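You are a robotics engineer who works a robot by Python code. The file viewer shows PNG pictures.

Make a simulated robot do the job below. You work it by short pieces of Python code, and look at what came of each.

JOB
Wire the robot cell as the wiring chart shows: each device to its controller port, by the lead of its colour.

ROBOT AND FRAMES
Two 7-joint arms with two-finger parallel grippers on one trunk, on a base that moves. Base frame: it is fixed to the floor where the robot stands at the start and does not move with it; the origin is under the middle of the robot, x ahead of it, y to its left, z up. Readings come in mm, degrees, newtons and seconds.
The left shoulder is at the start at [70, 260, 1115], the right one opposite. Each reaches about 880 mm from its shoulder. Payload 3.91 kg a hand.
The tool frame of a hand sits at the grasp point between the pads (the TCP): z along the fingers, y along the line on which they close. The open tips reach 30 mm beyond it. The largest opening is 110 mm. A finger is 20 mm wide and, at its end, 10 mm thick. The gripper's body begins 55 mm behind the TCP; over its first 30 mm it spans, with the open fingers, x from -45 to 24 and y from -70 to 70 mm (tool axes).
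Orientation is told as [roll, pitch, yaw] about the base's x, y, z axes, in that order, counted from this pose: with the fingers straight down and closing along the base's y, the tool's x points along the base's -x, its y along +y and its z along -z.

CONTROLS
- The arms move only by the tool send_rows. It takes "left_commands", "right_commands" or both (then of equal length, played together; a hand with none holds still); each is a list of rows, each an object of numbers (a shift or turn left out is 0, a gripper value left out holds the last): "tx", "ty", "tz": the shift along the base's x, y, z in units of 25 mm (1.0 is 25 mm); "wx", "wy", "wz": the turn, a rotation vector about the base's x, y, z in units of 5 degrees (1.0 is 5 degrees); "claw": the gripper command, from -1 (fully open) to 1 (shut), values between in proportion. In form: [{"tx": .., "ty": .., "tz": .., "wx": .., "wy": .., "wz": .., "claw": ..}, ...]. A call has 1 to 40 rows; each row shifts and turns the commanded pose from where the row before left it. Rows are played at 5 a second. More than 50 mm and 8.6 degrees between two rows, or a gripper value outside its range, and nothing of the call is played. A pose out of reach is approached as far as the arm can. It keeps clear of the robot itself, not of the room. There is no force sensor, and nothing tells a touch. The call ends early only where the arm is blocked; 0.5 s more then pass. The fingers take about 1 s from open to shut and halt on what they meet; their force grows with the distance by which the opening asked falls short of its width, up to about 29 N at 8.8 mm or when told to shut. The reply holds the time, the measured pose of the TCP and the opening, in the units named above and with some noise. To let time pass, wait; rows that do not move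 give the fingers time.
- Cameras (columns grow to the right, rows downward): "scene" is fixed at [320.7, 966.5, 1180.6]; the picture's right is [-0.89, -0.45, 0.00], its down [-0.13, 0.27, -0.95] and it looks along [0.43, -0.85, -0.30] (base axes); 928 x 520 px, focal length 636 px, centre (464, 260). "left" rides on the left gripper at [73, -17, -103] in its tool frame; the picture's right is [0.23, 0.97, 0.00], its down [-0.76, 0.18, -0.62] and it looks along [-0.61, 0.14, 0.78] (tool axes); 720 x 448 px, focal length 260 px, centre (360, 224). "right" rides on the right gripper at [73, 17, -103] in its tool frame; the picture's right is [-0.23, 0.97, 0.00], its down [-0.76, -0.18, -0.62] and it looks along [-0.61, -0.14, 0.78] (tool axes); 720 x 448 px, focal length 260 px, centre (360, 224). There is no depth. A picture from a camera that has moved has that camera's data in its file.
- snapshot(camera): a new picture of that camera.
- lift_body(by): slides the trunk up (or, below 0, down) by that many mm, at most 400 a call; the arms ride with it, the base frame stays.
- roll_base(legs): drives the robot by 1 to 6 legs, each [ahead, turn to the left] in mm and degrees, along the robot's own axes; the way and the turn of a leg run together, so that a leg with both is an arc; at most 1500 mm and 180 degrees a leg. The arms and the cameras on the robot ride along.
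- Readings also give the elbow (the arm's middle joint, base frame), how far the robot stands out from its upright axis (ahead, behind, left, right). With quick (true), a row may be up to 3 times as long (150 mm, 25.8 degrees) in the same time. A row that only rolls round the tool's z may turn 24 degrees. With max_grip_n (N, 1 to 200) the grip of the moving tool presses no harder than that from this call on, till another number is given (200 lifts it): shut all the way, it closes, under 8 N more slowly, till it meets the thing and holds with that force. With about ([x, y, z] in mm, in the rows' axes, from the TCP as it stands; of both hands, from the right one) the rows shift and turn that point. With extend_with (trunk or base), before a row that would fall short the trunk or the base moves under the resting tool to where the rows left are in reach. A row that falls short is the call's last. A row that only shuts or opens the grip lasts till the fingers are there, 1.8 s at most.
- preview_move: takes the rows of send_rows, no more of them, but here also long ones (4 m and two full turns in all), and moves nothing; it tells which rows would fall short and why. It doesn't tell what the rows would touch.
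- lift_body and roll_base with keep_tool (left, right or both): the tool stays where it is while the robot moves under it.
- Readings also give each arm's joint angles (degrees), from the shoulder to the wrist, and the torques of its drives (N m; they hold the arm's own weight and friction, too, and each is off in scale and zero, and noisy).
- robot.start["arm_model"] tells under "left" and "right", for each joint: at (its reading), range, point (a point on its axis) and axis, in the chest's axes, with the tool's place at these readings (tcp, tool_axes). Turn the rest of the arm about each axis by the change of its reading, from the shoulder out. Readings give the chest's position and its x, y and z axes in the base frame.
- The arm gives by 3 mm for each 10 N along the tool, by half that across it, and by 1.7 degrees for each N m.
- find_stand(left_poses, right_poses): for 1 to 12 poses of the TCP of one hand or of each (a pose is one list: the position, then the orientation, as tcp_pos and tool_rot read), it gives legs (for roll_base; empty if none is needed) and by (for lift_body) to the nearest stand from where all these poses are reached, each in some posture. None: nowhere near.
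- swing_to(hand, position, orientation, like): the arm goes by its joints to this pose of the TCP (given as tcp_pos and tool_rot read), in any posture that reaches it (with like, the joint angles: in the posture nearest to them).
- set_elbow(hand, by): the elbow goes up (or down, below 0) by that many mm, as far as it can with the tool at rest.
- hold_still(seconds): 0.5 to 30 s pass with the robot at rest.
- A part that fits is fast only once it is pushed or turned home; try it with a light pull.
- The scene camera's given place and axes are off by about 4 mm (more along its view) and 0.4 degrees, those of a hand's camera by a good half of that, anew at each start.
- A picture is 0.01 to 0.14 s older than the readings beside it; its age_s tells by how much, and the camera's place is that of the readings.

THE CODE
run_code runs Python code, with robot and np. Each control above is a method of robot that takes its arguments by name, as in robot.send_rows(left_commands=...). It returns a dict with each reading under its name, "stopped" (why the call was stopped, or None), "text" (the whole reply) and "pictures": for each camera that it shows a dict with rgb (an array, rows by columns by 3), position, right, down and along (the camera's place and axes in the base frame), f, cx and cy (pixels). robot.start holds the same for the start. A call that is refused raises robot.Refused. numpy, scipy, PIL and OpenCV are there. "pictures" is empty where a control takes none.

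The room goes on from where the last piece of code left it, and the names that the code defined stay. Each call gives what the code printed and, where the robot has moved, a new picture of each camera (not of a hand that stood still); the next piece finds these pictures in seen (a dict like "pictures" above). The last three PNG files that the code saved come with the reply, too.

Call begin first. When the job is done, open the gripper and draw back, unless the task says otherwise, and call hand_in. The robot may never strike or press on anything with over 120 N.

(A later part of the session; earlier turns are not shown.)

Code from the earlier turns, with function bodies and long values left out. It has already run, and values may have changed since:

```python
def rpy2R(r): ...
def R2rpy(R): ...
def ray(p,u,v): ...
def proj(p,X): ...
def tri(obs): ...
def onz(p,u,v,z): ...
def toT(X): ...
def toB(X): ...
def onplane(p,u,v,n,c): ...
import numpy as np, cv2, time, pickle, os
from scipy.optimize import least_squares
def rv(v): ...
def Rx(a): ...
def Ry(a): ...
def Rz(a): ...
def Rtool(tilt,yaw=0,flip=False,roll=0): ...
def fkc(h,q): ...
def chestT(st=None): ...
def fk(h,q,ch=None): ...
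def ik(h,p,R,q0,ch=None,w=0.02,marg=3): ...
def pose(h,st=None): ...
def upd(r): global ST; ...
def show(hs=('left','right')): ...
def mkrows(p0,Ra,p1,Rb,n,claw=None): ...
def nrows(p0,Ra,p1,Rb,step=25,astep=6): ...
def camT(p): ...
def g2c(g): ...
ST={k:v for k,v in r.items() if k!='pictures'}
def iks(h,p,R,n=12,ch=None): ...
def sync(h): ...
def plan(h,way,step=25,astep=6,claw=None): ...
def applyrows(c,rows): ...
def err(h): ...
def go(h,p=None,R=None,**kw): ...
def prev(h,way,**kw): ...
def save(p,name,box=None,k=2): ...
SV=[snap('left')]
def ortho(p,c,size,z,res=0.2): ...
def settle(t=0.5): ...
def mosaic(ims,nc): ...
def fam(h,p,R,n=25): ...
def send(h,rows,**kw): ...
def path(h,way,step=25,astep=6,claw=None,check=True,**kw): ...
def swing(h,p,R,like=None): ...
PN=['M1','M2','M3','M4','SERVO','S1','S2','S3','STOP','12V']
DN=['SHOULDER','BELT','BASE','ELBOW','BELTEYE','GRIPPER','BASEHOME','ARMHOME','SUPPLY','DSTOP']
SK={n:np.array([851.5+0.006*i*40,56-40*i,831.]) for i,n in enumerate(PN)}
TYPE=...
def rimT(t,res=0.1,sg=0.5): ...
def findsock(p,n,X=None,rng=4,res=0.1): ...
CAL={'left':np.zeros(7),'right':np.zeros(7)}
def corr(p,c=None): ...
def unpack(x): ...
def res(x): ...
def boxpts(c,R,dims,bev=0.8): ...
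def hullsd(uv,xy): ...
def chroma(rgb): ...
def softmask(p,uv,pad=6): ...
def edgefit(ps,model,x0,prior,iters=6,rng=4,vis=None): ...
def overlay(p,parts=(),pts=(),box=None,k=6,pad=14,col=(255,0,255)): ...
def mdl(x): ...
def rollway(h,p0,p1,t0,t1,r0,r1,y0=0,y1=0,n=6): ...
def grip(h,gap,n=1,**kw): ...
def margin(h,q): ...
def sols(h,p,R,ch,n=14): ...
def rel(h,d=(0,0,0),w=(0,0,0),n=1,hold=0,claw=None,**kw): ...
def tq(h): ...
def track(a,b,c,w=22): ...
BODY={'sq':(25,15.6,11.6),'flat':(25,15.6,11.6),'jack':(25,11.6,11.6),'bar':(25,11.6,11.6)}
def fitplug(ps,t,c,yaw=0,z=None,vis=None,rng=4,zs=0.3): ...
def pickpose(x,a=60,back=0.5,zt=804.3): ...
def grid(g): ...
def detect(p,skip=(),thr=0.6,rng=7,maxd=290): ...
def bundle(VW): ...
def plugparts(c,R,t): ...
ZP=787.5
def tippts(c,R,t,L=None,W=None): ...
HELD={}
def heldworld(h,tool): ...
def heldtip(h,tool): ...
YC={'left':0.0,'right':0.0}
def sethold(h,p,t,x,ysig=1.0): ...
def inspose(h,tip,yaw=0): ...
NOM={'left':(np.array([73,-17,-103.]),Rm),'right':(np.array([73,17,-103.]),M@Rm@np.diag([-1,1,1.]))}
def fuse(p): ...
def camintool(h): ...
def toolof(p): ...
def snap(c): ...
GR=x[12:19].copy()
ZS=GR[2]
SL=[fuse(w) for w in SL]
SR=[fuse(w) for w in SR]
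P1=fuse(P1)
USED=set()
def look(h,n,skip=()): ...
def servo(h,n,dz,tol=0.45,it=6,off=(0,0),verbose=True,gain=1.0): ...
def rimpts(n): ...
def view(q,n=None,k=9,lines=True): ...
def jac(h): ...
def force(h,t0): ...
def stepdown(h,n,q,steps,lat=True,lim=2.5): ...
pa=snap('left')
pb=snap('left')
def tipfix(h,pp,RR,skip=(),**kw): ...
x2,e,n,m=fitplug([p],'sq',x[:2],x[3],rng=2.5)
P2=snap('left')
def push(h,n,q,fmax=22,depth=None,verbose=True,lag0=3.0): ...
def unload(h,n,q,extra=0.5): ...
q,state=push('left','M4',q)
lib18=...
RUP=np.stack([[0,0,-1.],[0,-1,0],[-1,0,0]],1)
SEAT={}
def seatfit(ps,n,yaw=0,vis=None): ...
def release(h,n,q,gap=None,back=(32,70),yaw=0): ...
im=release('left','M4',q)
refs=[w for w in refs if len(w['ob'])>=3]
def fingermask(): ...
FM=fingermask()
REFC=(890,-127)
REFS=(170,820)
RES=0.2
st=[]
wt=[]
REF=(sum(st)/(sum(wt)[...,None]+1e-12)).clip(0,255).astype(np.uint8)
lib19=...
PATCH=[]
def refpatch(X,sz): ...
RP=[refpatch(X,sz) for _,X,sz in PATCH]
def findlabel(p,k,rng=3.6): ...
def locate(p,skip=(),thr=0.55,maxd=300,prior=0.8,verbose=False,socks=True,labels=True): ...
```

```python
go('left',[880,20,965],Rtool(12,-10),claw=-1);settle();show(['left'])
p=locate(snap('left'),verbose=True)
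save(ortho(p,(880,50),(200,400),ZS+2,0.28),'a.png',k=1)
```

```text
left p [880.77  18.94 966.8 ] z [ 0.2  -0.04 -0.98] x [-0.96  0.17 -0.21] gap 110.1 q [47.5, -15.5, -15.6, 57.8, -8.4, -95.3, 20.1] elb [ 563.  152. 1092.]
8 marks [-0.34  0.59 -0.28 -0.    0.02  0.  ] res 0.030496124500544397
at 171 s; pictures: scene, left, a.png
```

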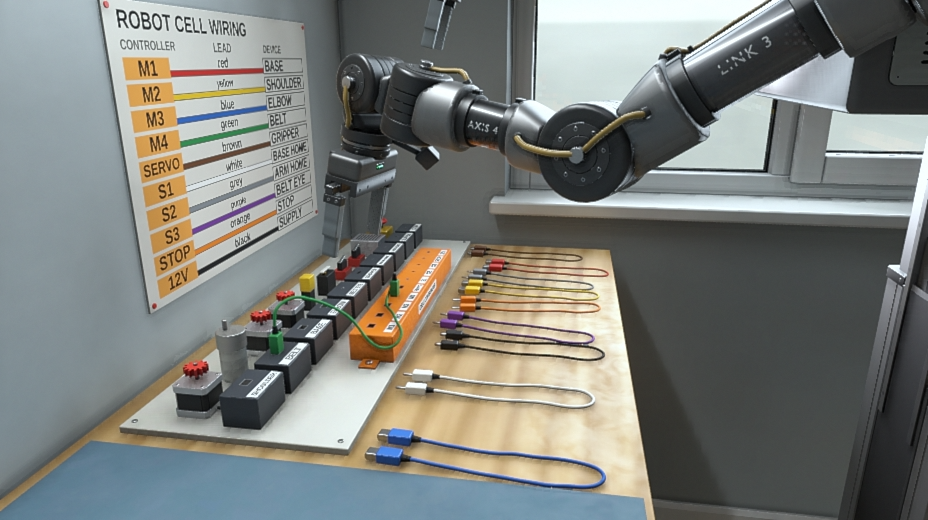

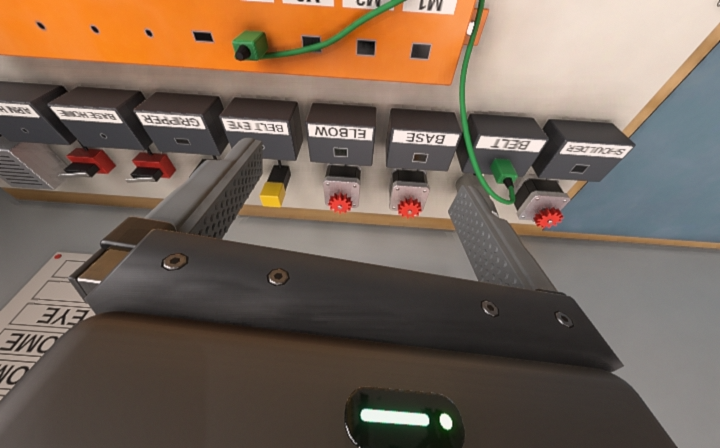

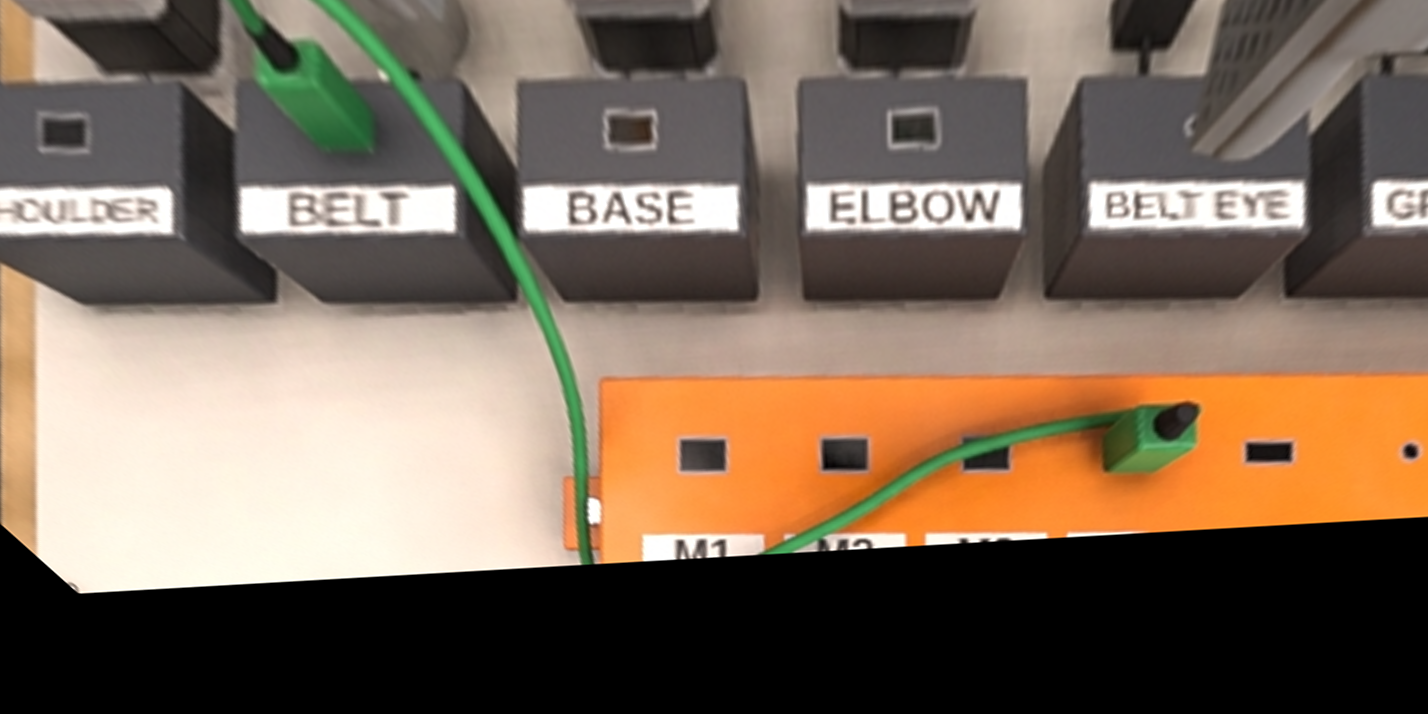

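```python
go('left',[835,60,945],Rtool(8,-10));settle();show(['left'])
p=locate(snap('left'),verbose=True)
def gridimg(p,c,sz,z,res=0.28,step=20):
    a=ortho(p,c,sz,z,res).copy();H,W=a.shape[:2]
    for u in np.arange(np.ceil((c[0]-sz[0]/2)/step)*step,c[0]+sz[0]/2,step):
        i=int(round((H-1)/2-(u-c[0])/res));cv2.line(a,(0,i),(10,i),(0,255,255),1);cv2.putText(a,'%d'%u,(12,i+4),0,0.4,(0,255,255),1,cv2.LINE_AA)
        for v in np.arange(np.ceil((c[1]-sz[1]/2)/step)*step,c[1]+sz[1]/2,step):
            j=int(round((W-1)/2-(v-c[1])/res));cv2.circle(a,(j,i),1,(0,255,255),-1)
    for v in np.arange(np.ceil((c[1]-sz[1]/2)/step)*step,c[1]+sz[1]/2,step):
        j=int(round((W-1)/2-(v-c[1])/res));cv2.putText(a,'%d'%v,(j-14,H-5),0,0.4,(0,255,255),1,cv2.LINE_AA)
    return a
save(gridimg(p,(870,50),(180,340),ZS+2),'a.png',k=1)
```

```text
left p [835.32  61.81 944.  ] z [ 0.14 -0.02 -0.99] x [-0.97  0.17 -0.14] gap 110.1 q [38.5, -12.6, -13.5, 71.9, -10.3, -104.1, 17.9] elb [ 530.  173. 1046.]
11 marks [ 0.09  0.98 -0.3   0.03 -0.01 -0.  ] res 0.03103412302380093
at 172 s; pictures: scene, left, a.png
```

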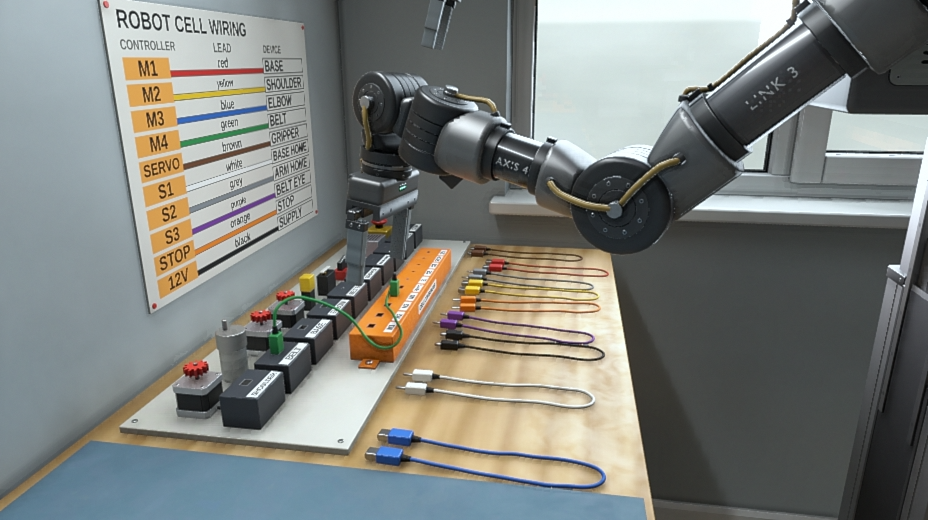

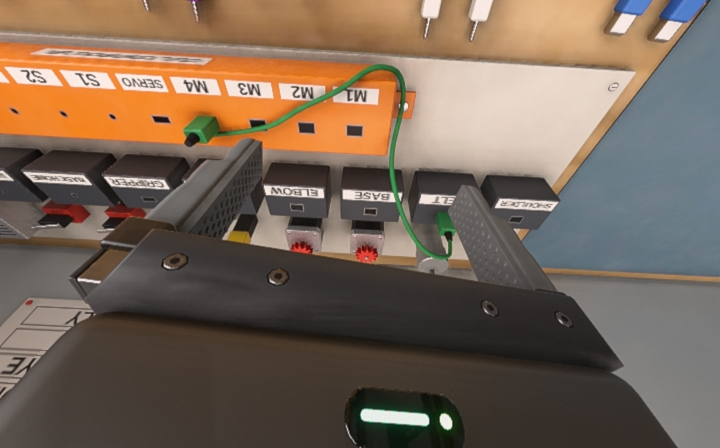

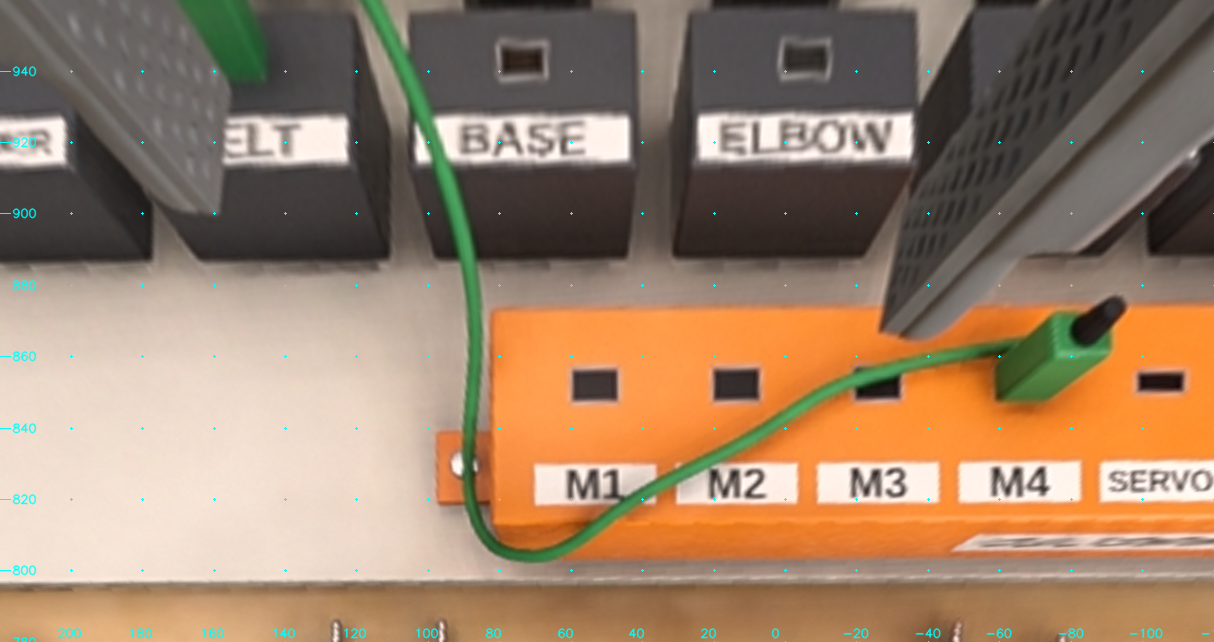

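```python
Ra=Rtool(0,-60);Rb=Ry(-8)@Rtool(0,-92)
print(prev('left',[([826,28,900],Ra),([826,28,861.5],Ra),([826,28,880],Ra),([890,50,880],Rb),([890,50,846],Rb)]))
path('left',[([826,28,900],Ra)],claw=g2c(16));settle()
print(tipfix('left',np.array([826,28,872]),Ra));t0=tq('left')
print(tipfix('left',np.array([826,28,862]),Ra),force('left',t0));show(['left'])
p=locate(snap('left'),verbose=True);print(toolof(p)[0])
save(p,'a.png',(280,110,460,260),5)
```

```text
every row is in reach
[  0.26   1.02 -26.43]
[-0.94  0.38 -9.97] [ 0.6  -0.63 -1.08]
left p [826.38  29.09 863.  ] z [ 0. -0. -1.] x [-0.5   0.87 -0.  ] gap 16.0 q [52.8, -11.8, -17.3, 31.7, -55.3, -81.4, 14.4] elb [ 588.  174. 1115.]
7 marks [-0.56 -0.47  0.73  0.01 -0.   -0.01] res 0.04258005043425328
[824.84  28.32 862.91]
at 178 s; pictures: scene, left, a.png
```

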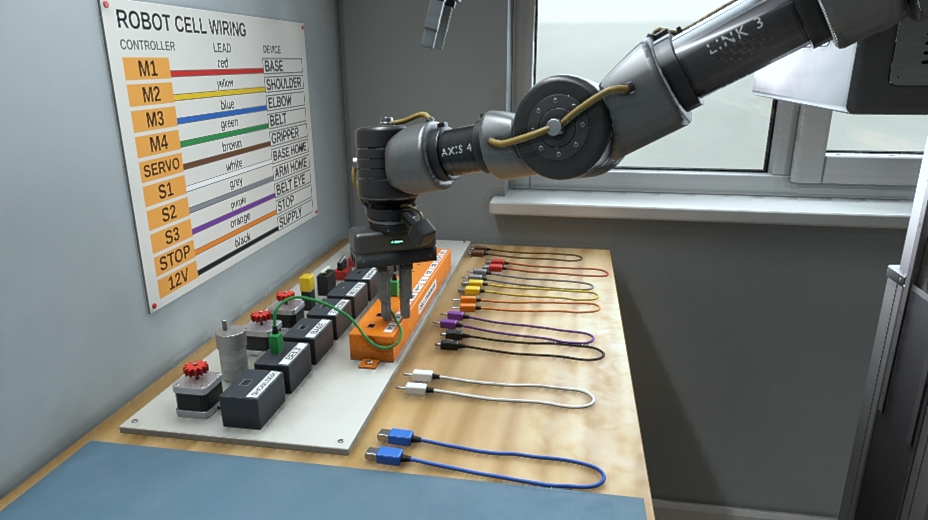

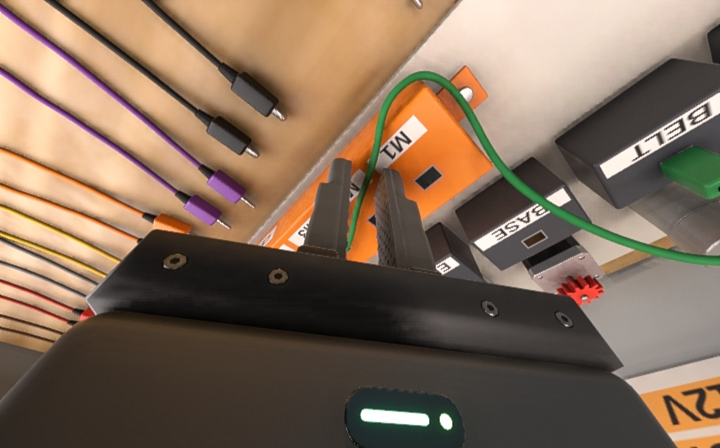

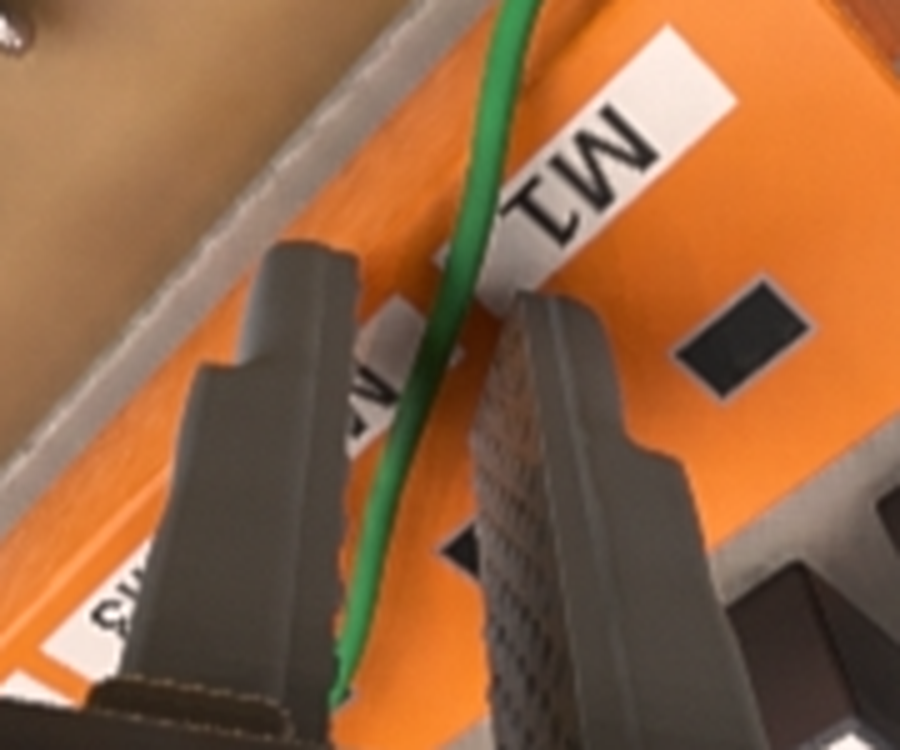

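```python
rel('left',(1,0,-2.2),hold=1);print(force('left',t0),pose('left')[0])
send('left',[dict(claw=g2c(1.0))]);print(ST['left_finger_gap'])
rel('left',(0,0,16),n=2);pa=snap('left')
path('left',[([892,48,878],Rb)],step=10,astep=4);pb=snap('left');print(ST['left_finger_gap'])
save(mosaic([pa['rgb'][:280,150:650],pb['rgb'][:280,150:650]],2),'a.png',k=1.5)
```

```text
[ 0.75 -0.28 -0.82] [825.09  27.6  860.4 ]
2.9
2.9
at 183 s; pictures: scene, left, a.png
```

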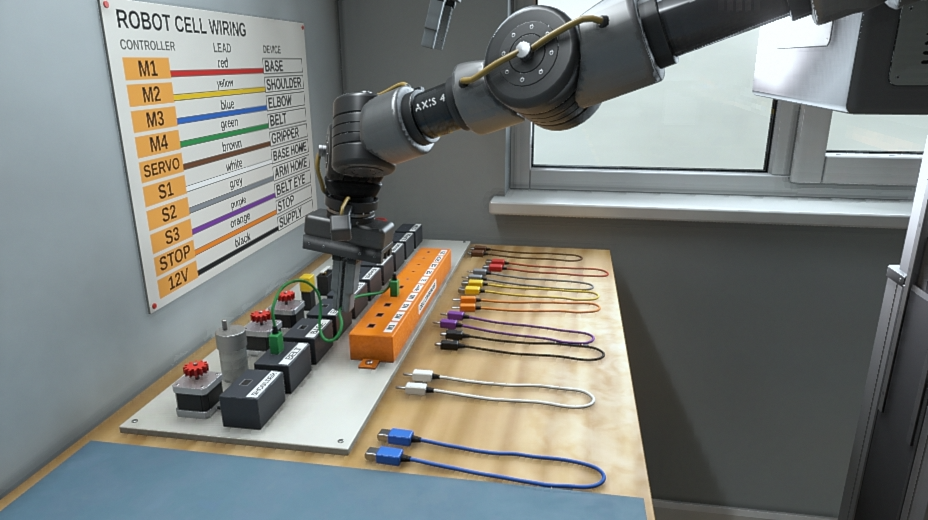

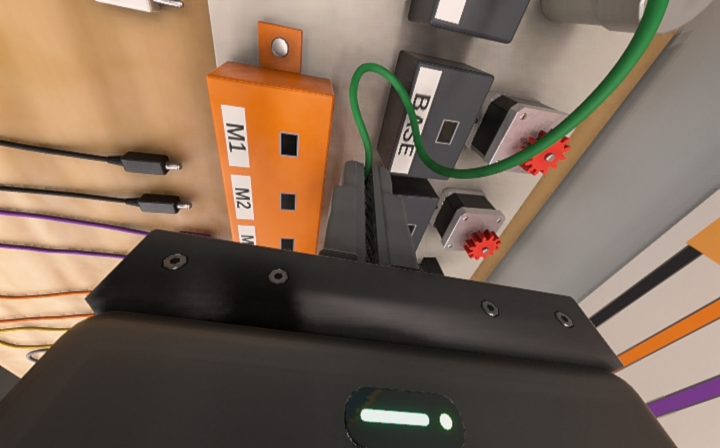

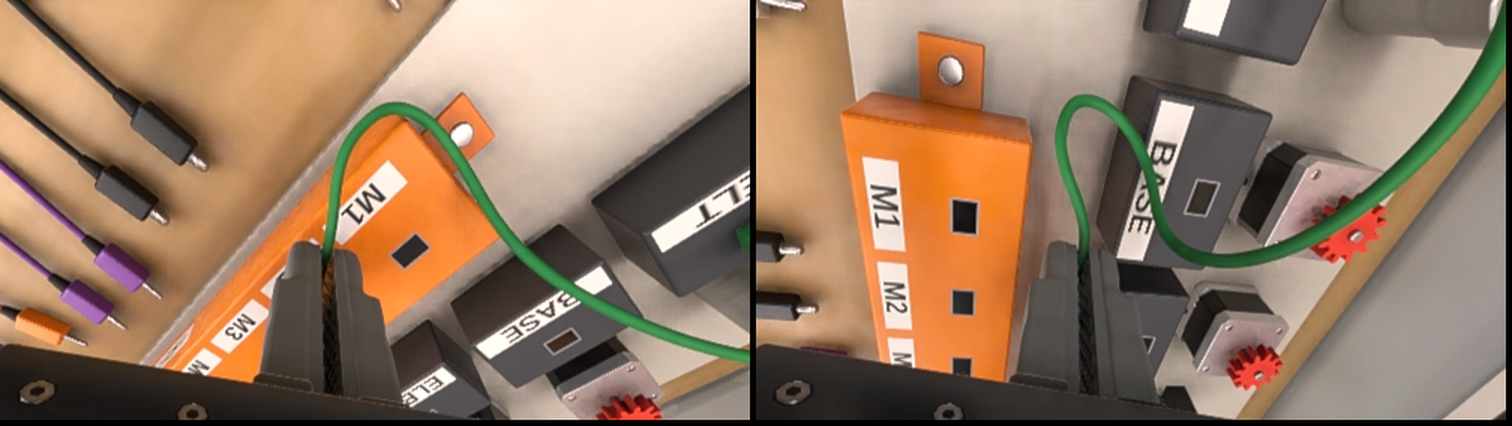

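```python
show(['left']);t0=tq('left')
print(tipfix('left',np.array([890,48,864]),Rb));print(tipfix('left',np.array([890,48,845]),Rb),force('left',t0));show(['left'])
send('left',[dict(claw=g2c(11))])
rel('left',(-6,0,45),n=4,hold=1)
path('left',[([850,40,960],Rtool(10,-30))],claw=g2c(30));settle();show(['left'])
```

```text
left p [891.67  48.13 878.  ] z [ 0.14 -0.   -0.99] x [0.04 1.   0.  ] gap 2.9 q [62.9, -11.2, -28.3, 16.4, -41.7, -63.9, -27.8] elb [ 616.  174. 1171.]
[ -1.28   1.19 -14.59]
[  0.43  -1.18 -18.89] [0.16 0.27 0.31]
left p [890.94  48.14 845.3 ] z [ 0.14 -0.   -0.99] x [ 0.03  1.   -0.  ] gap 2.9 q [60.4, -13.3, -23.5, 12.8, -25.3, -63.2, -44.5] elb [ 611.  163. 1158.]
left p [849.37  40.54 961.3 ] z [ 0.15 -0.09 -0.99] x [-0.85  0.49 -0.17] gap 29.9 q [42.4, -16.1, -5.3, 66.6, -25.5, -102.4, 8.6] elb [ 542.  151. 1065.]
at 190 s; pictures: scene, left
```

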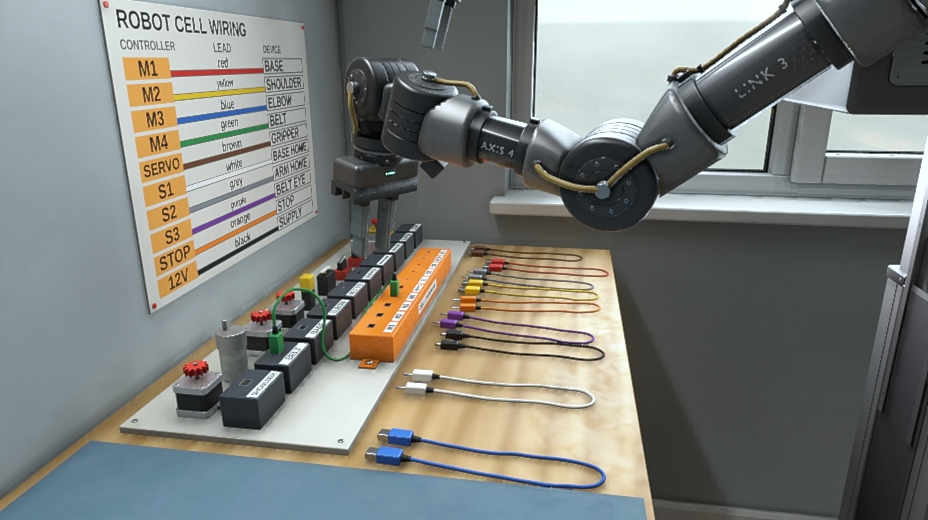

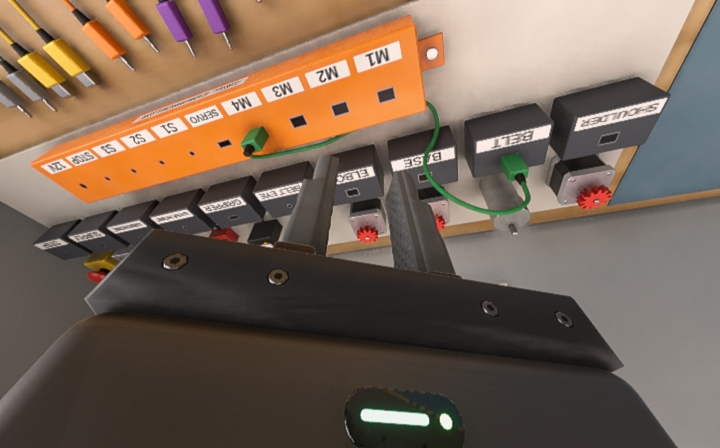

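```python
path('left',[([800,330,1020],Rtool(20,0))]);show(['left'])
qa=np.array(ST['right_joint angles']);qb,e=ik('right',np.array([820,-200,1050.]),Rtool(25),np.array([38,-5,-13,80,-10,-95,18.]));print(qb,e)
for s_ in np.linspace(0,1,7):
    p_,R_,P=fk('right',qa+(qb-qa)*s_);print(p_.round(),'elb',P[3].round(),'j5',P[4].round())
```

```text
left hand would fall short: row 2, 3, 4, 5, 6, 7, 8, 9, 10, 11, 12 (row 2: the arm would meet the robot's body; short by 13.0 mm and 1.0 degrees; another posture of the arm reaches the last pose; with extend_with the robot looks for a place from which the rows are in reach)
Traceback (most recent call last):
  File "code59", line 2, in <module>
    path('left',[([800,330,1020],Rtool(20,0))]);show(['left'])
    ~~~~^^^^^^^^^^^^^^^^^^^^^^^^^^^^^^^^^^^^^^^
RuntimeError: preview
at 190 s; pictures: scene
```

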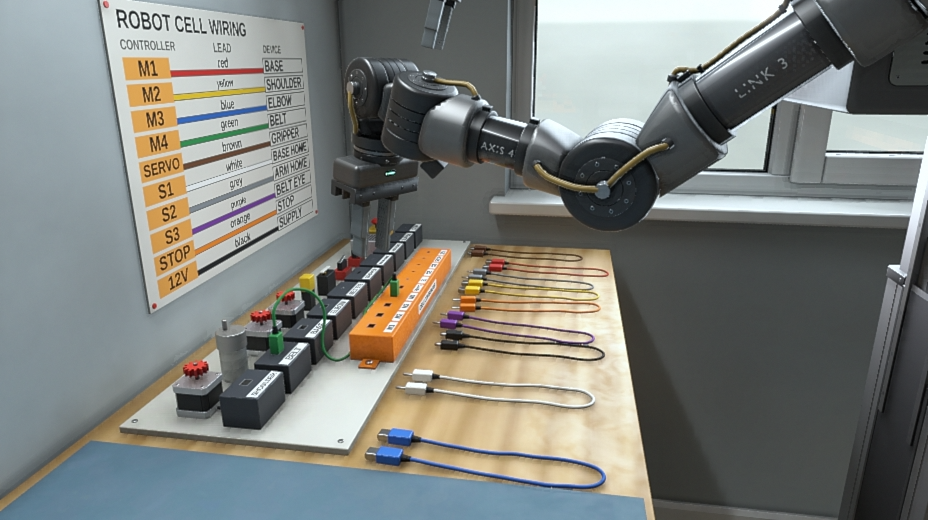

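```python
path('left',[([860,120,1010],Rtool(40,-15)),([820,310,1240],Rtool(80,0))],step=35,astep=8);show(['left'])
qa=np.array(ST['right_joint angles']);qb,e=ik('right',np.array([830,-200,1050.]),Rtool(40),np.array([38,-5,-13,80,-10,-85,18.]));print(qb,e)
for s_ in np.linspace(0,1,7):
    p_,R_,P=fk('right',qa+(qb-qa)*s_);print(p_.round(),'elb',P[3].round(),'j5',P[4].round())
```

```text
left hand would fall short: row 11 (row 11: the arm would meet the robot's body; short by 32.0 mm and 5.0 degrees; another posture of the arm reaches the last pose; with extend_with the robot looks for a place from which the rows are in reach)
Traceback (most recent call last):
  File "code60", line 2, in <module>
    path('left',[([860,120,1010],Rtool(40,-15)),([820,310,1240],Rtool(80,0))],step=35,astep=8);show(['left'])
    ~~~~^^^^^^^^^^^^^^^^^^^^^^^^^^^^^^^^^^^^^^^^^^^^^^^^^^^^^^^^^^^^^^^^^^^^^^^^^^^^^^^^^^^^^^
RuntimeError: preview
at 190 s; pictures: scene
```

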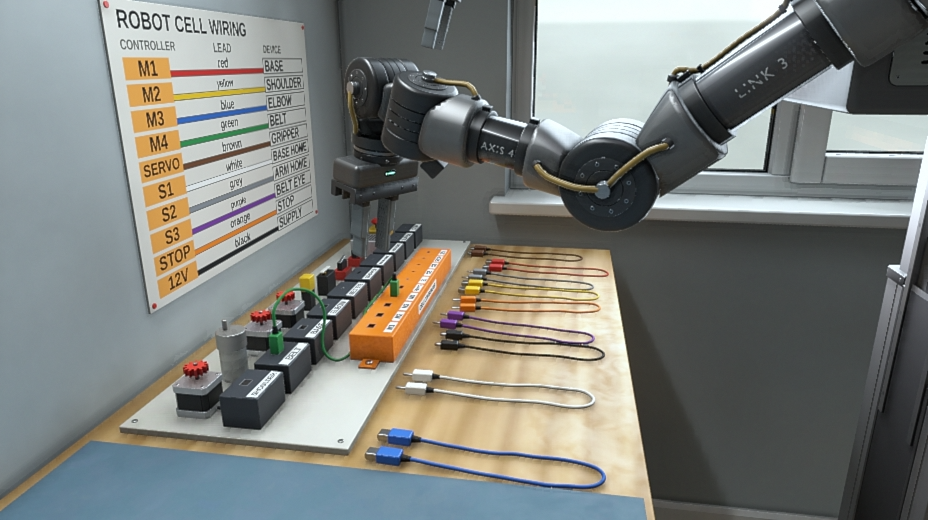

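```python
PARK={'left':([900,300,1200],Rtool(80,0))}
path('left',[([860,120,1010],Rtool(40,-15)),PARK['left']],step=35,astep=8);show(['left'])
qa=np.array(ST['right_joint angles']);qb,e=ik('right',np.array([850,-200,1030.]),Rtool(45),np.array([38,-5,-13,80,-10,-85,18.]));print(qb,e)
for s_ in np.linspace(0,1,7):
    p_,R_,P=fk('right',qa+(qb-qa)*s_);print(p_.round(),'elb',P[3].round(),'j5',P[4].round())
```

```text
left p [ 902.45  299.03 1199.8 ] z [ 0.99  0.   -0.17] x [-0.17  0.   -0.99] gap 29.9 q [31.8, 6.6, 4.0, 110.1, -15.3, -61.2, 15.7] elb [ 503.  306. 1010.]
[ 26.58   4.98 -13.02 105.89  -7.95 -86.83  21.94] 0.004419493215809954
[ 830. -290. 1230.] elb [ 564. -432. 1492.] j5 [ 743. -281. 1480.]
[ 862. -138. 1183.] elb [ 613. -402. 1417.] j5 [ 750. -213. 1414.]
[ 862.   -8. 1182.] elb [ 638. -375. 1329.] j5 [ 742. -167. 1358.]
[ 864.   50. 1212.] elb [ 637. -349. 1234.] j5 [ 729. -147. 1308.]
[ 887.   20. 1222.] elb [ 608. -326. 1140.] j5 [ 716. -154. 1257.]
[ 900.  -80. 1161.] elb [ 553. -304. 1057.] j5 [ 698. -183. 1194.]
[ 850. -200. 1030.] elb [ 473. -284.  990.] j5 [ 662. -229. 1117.]
at 193 s; pictures: scene, left
```

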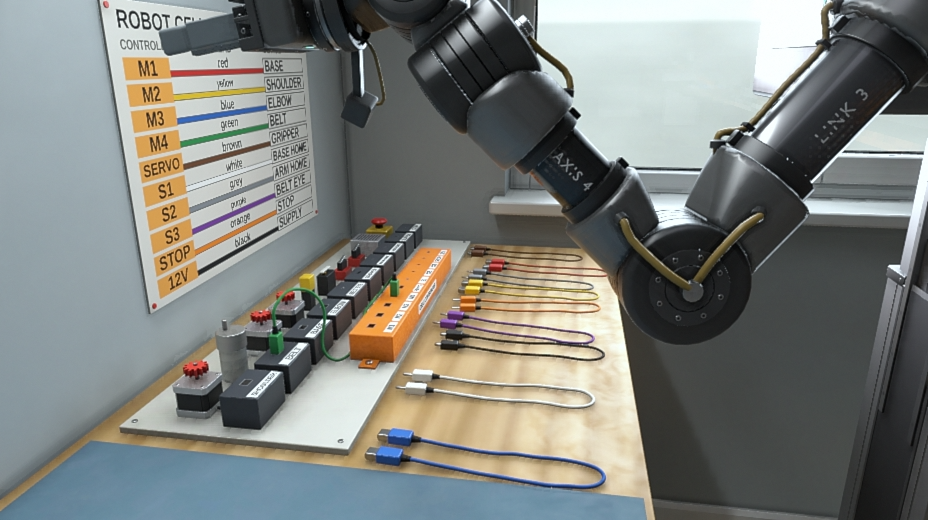

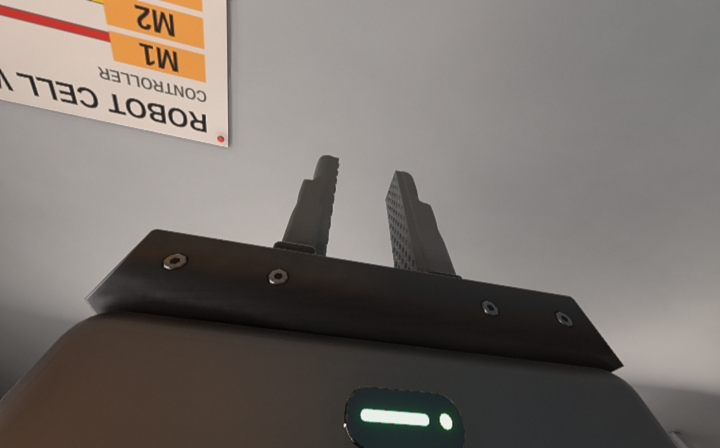

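```python
for s_ in (1/3,2/3,1):
    qq=qa+(qb-qa)*s_;p_,R_,P=fk('right',qq);swing('right',p_,R_,qq);show(['right'])
path('right',rollway('right',[850,-200,1030],[790,-120,970],45,45,0,90,n=3),astep=8,claw=g2c(28));show(['right']);print(ST['stands out'])
PR1=snap('right')
path('right',rollway('right',[790,-120,970],[740,-67,900],45,58,90,180,n=3),astep=8);show(['right']);print(ST['stands out'])
PR2=snap('right');SC1=snap('scene')
save(PR1,'a.png',k=1.5)
```

```text
right p [ 862.02   -8.2  1182.6 ] z [ 0.52  0.56 -0.64] x [-0.35 -0.55 -0.76] gap 110.1 q [91.0, 22.2, -81.9, 93.0, -51.6, -17.2, 100.0] elb [ 640. -375. 1322.]
right p [ 887.42   19.54 1222.2 ] z [ 0.82  0.51 -0.24] x [-0.14 -0.23 -0.96] gap 110.1 q [78.8, 21.5, -77.9, 100.2, -20.5, -47.2, 85.0] elb [ 635. -369. 1245.]
right p [ 848.79 -200.8  1026.  ] z [ 0.7   0.   -0.71] x [-0.71 -0.   -0.7 ] gap 110.1 q [28.3, 3.6, -4.9, 104.4, -42.2, -86.7, 48.0] elb [ 483. -281.  995.]
right p [ 791.02 -120.89  970.4 ] z [ 0.71  0.   -0.7 ] x [ 0. -1.  0.] gap 27.7 q [34.5, 14.1, -35.5, 105.1, -68.7, -84.6, 16.1] elb [ 508. -331. 1022.]
[727.0, 284.0, 365.0, 407.0]
right p [739.2 -66.6 902.3] z [ 0.85  0.   -0.53] x [ 0.53 -0.    0.85] gap 27.7 q [65.5, 10.3, -107.5, 100.2, -65.9, -85.6, -6.7] elb [ 615. -297. 1145.]
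[728.0, 284.0, 365.0, 360.0]
at 205 s; pictures: scene, right, a.png
```

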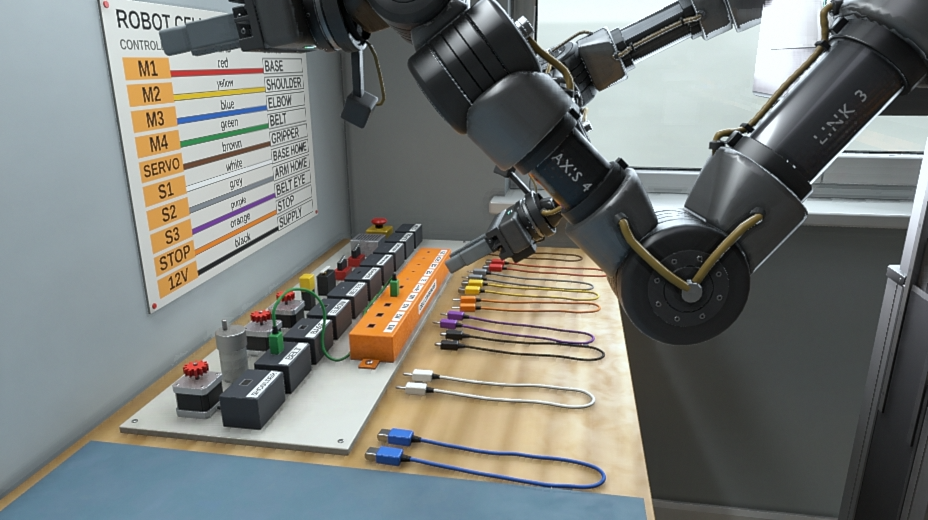

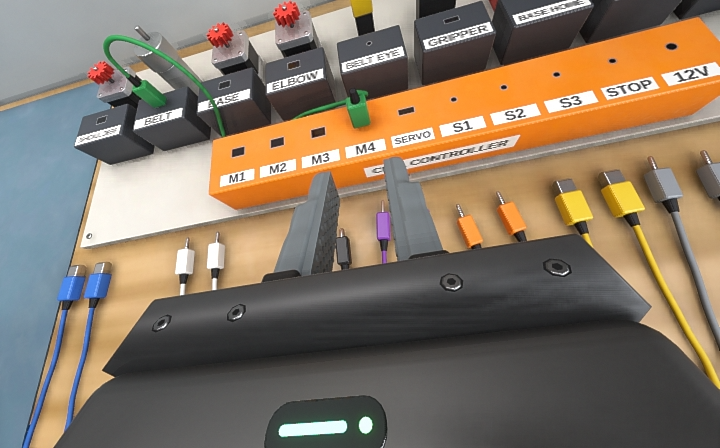

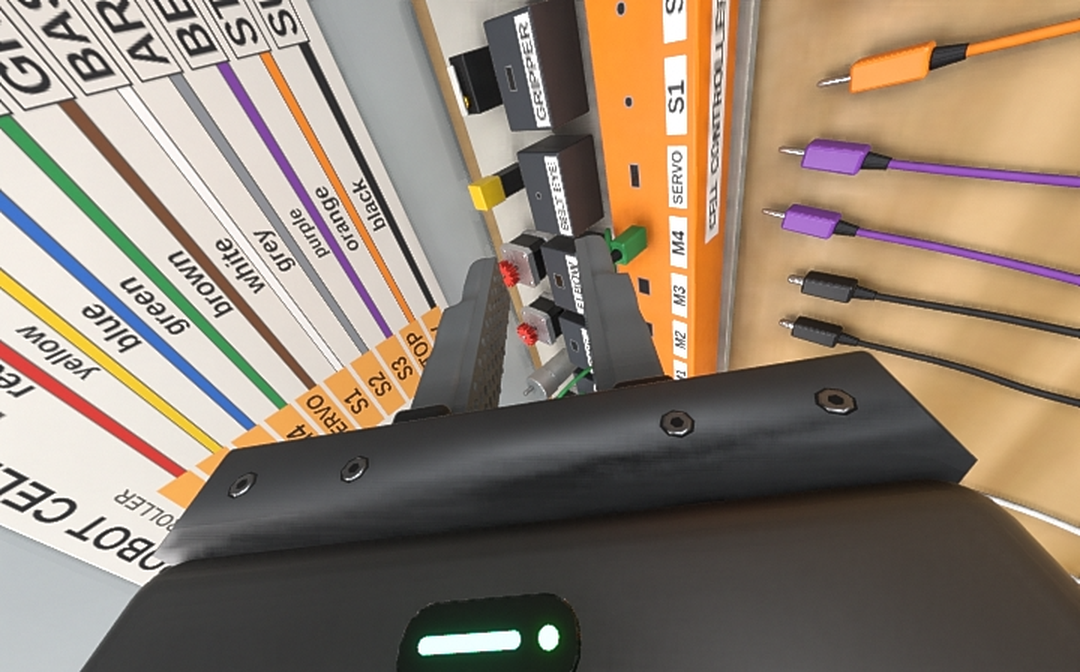

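```python
pp,RR=pickpose([768,-68,ZP,-7])
RV=[PR1,PR2]
for d in ([0,0,55],[-6,0,24]):
    go('right',pp+d,RR,step=15);settle();RV.append(snap('right'))
show(['right'])
def calhand(h,views):
    ms=[locate(fuse(w),prior=2.5) for w in views];ms=[w for w in ms if len(w['ob'])>=4]
    def f(x):
        r=[]
        for k,w in enumerate(ms):
            q=corr(w,np.r_[x[:6],0]);q['position']=q['position']+x[6+3*k:9+3*k]
            r.append(((proj(q,np.array([o[0] for o in w['ob']]))-np.array([o[1] for o in w['ob']]))/0.2).ravel())
        return np.r_[np.concatenate(r),x[:6]/np.array([2.5,2.5,2.5,.3,.3,.3]),x[6:]/0.5]
    o=least_squares(f,np.r_[CAL[h][:6],np.zeros(3*len(ms))],loss='soft_l1')
    return o.x[:6],o.x[6:].reshape(-1,3)
c,sh=calhand('right',SR+RV);print(CAL['right'],c);print(sh)
```

```text
right p [740.9  -66.17 830.2 ] z [ 0.86 -0.11 -0.5 ] x [ 0.5  -0.06  0.87] gap 27.7 q [62.9, 2.2, -120.3, 84.6, -54.6, -84.0, -1.7] elb [ 608. -248. 1125.]
[-0.25  0.67  2.23 -0.1  -0.08 -0.02  0.  ] [-0.27  0.42  2.26 -0.14 -0.06 -0.01]
[[ 0.3  -0.23  0.06]
 [ 0.46  0.16  0.4 ]
 [ 0.06 -0.68 -0.02]
 [ 0.01 -0.07 -0.54]
 [ 0.    0.35  0.72]
 [ 0.01 -0.34  0.5 ]
 [-0.2   0.29  0.42]
 [-0.27  0.45  0.29]
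 [-0.13 -0.54 -0.08]
 [ 0.16 -0.17 -0.57]
 [ 0.74  0.94  1.33]
 [ 0.51 -0.21  0.12]
 [ 0.61 -0.68  0.6 ]
 [ 0.28 -0.74 -0.19]]
at 208 s; pictures: scene, right
```

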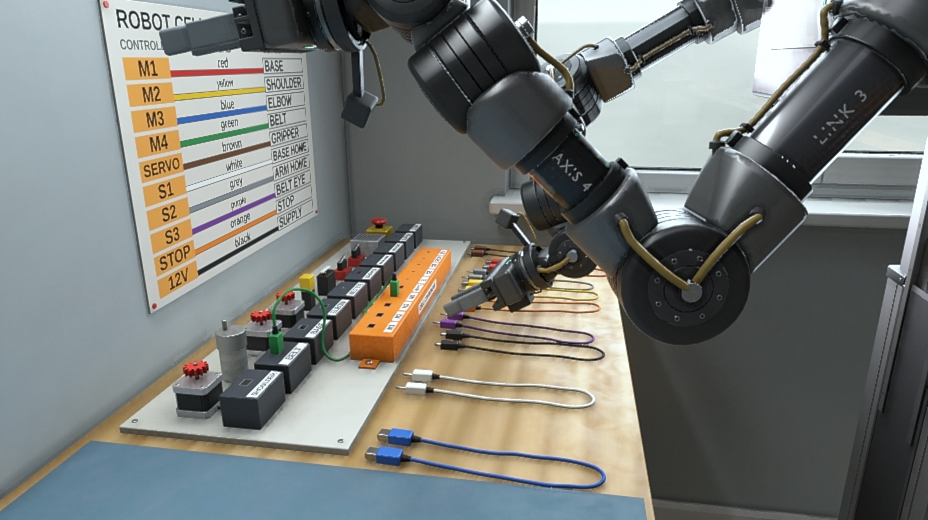

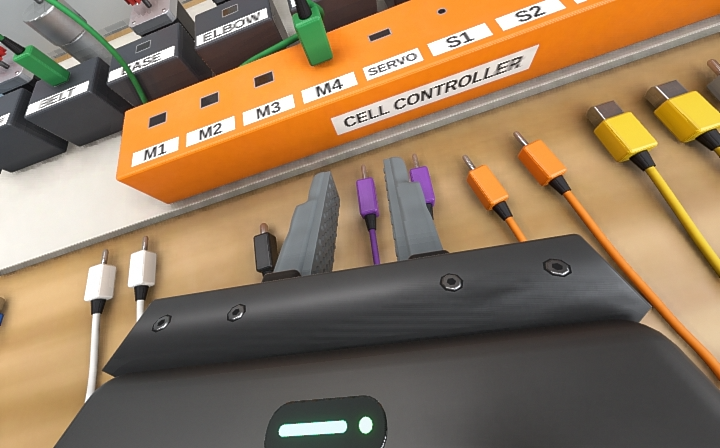

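```python
CAL['right']=np.r_[c,0]
lib20='''
def hbox(h): return (325,130,405,240) if h=='left' else (325,130,405,240)
def hover(h,t,x,a=60,gap=28):
    pp,RR=pickpose(x,a)
    go(h,pp+[-6,0,24],RR,step=15,claw=g2c(gap));settle()
    p=locate(snap(h));x,e,n,m=fitplug([p],t,x[:2],x[3]);x,e,n,m=fitplug([p],t,x[:2],x[3],rng=2)
    print('plug',x,round(e,2),n,'marks',len(p['ob']))
    return x,overlay(p,m,box=(270,110,460,270),k=4)
def descend(h,t,x,a=60,back=0.5,zt=804.3,clear=7):
    pp,RR=pickpose(x,a,back,zt)
    tipfix(h,pp+[0,0,16],RR,claw=g2c(BODY[t][1]+clear));t0=tq(h)
    for dz in (7,2,0):
        d=tipfix(h,pp+[0,0,dz],RR);F=force(h,t0)
        if F[2]<-7: print('resistance',dz,F);break
    p=locate(snap(h));print('off',toolof(p)[0]-pp,'F',F.round(1))
    x2,e,n,m=fitplug([p],t,x[:2],x[3],rng=2);print('plug',x2,round(e,2))
    return x2,overlay(p,m,box=hbox(h),k=6)
def grab(h,t,x,lift=35):
    send(h,[dict(claw=1.0)]);settle();g=ST[h+'_finger_gap']
    P1=locate(snap(h));print('gap',g,'hold',sethold(h,P1,t,x),HELD[h]['c'],'marks',len(P1['ob']))
    rel(h,(0,0,lift),n=4,hold=1);P2=snap(h);print('gap',ST[h+'_finger_gap'])
    return [overlay(w,plugparts(*heldworld(h,toolof(w)),t),box=hbox(h),k=6) for w in (P1,P2)]
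'''
open('lib20.py','w').write(lib20);exec(lib20)
x,i1=hover('right','jack',[768,-68,ZP,-7])
x2,i2=descend('right','jack',x)
ims=grab('right','jack',x2)
save(mosaic([i2]+ims,3),'a.png',k=1)
```

```text
plug [768.41 -68.96 787.48  -6.91] 0.08 47 marks 17
off [0.03 0.03 0.02] F [-0.   1.  -0.6]
plug [768.44 -69.1  787.5   -6.72] 0.12
gap 10.8 hold (array([ 0.23, -0.21]), 0.5011197074434134, 31) [-2.91 -0.21 27.47] marks 12
gap 10.8
at 214 s; pictures: scene, right, a.png
```

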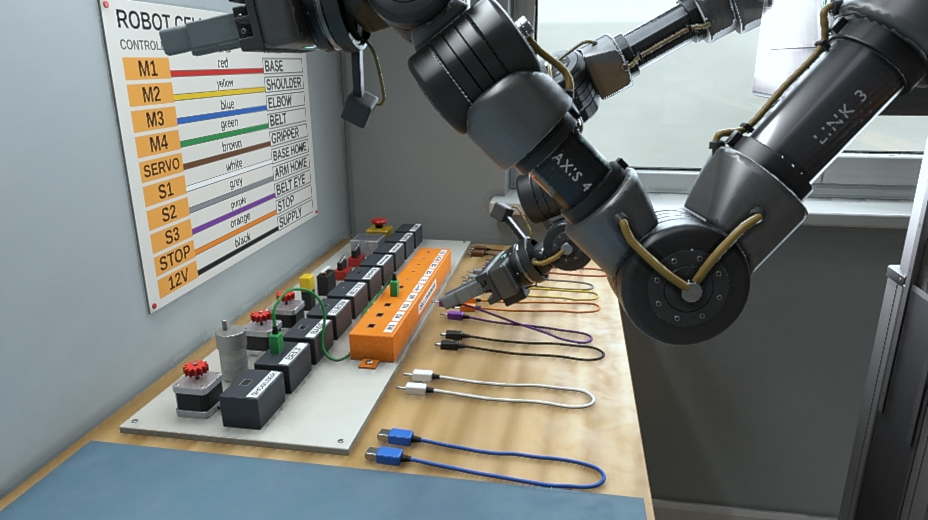

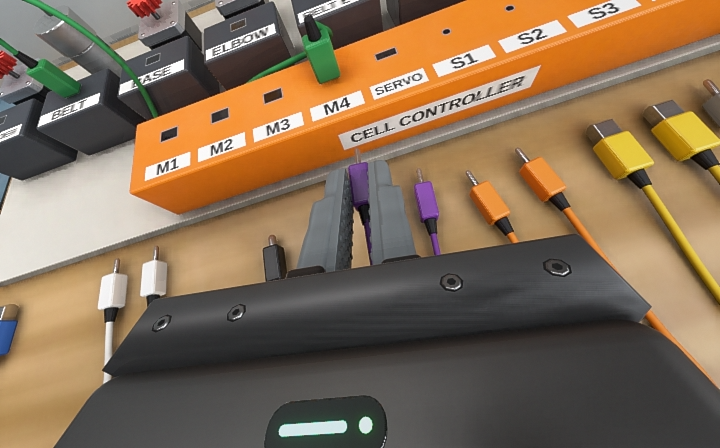

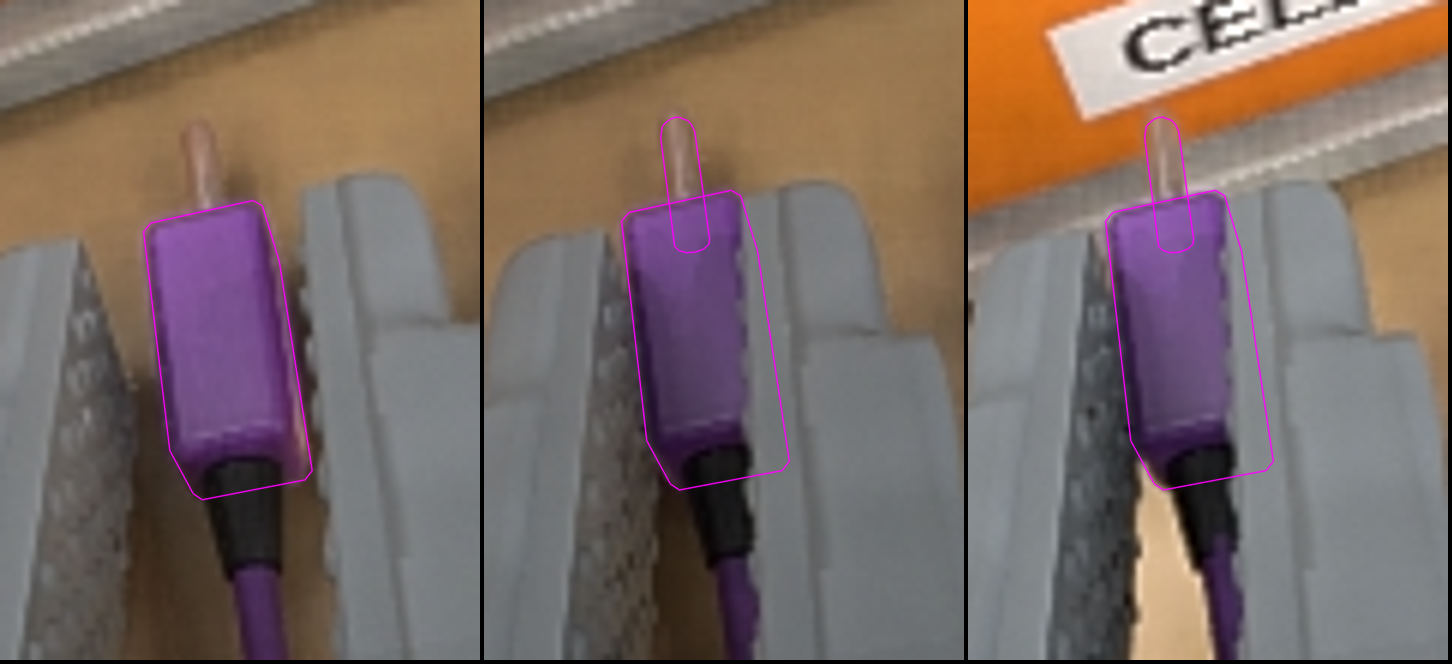

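```python
YC['right']=-0.2
def carry(h,n,p1,p2,yaw=0.3,high=25,t1=52,t2=33,y0=None):
    y0=np.degrees(np.arctan2(*pose(h)[1][[1,0],2])) if y0 is None else y0
    pi,Ri=inspose(h,SK[n]+[0,0,high],yaw)
    way=[(p1,Rtool(t1,y0,True))]+rollway(h,p1,p2,t1,t2,180,0,y0,yaw)
    path(h,way,astep=8,step=20);show([h])
    return pi,Ri
pi,Ri=carry('right','S3',[755,-90,885],[795,-200,910])
go('right',pi,Ri,step=15);settle();show(['right'])
q=servo('right','S3',10,tol=1,it=3);q=servo('right','S3',4)
save(mosaic([view(q,'S3',10),view(q,'S3',10,False)],2),'a.png',k=1)
```

```text
right p [ 793.61 -199.49  907.8 ] z [ 0.54 -0.   -0.84] x [-0.84 -0.   -0.54] gap 10.8 q [19.8, 6.5, -8.3, 99.5, -46.8, -84.0, 56.0] elb [ 434. -299.  970.]
right p [ 835.86 -226.66  902.2 ] z [ 0.51 -0.   -0.86] x [-0.86 -0.   -0.51] gap 10.8 q [26.3, 8.5, -6.9, 88.4, -48.3, -79.6, 55.3] elb [ 471. -312.  991.]
  servo [-0.92 -0.06 24.38] 25
  servo [ 0.19 -0.09 10.2 ] 28
  servo [ 0.19 -0.09 10.21] 27
  servo [0.62 1.   4.76] 27
  servo [ 0.13 -0.24  3.37] 27
at 223 s; pictures: scene, right, a.png
```

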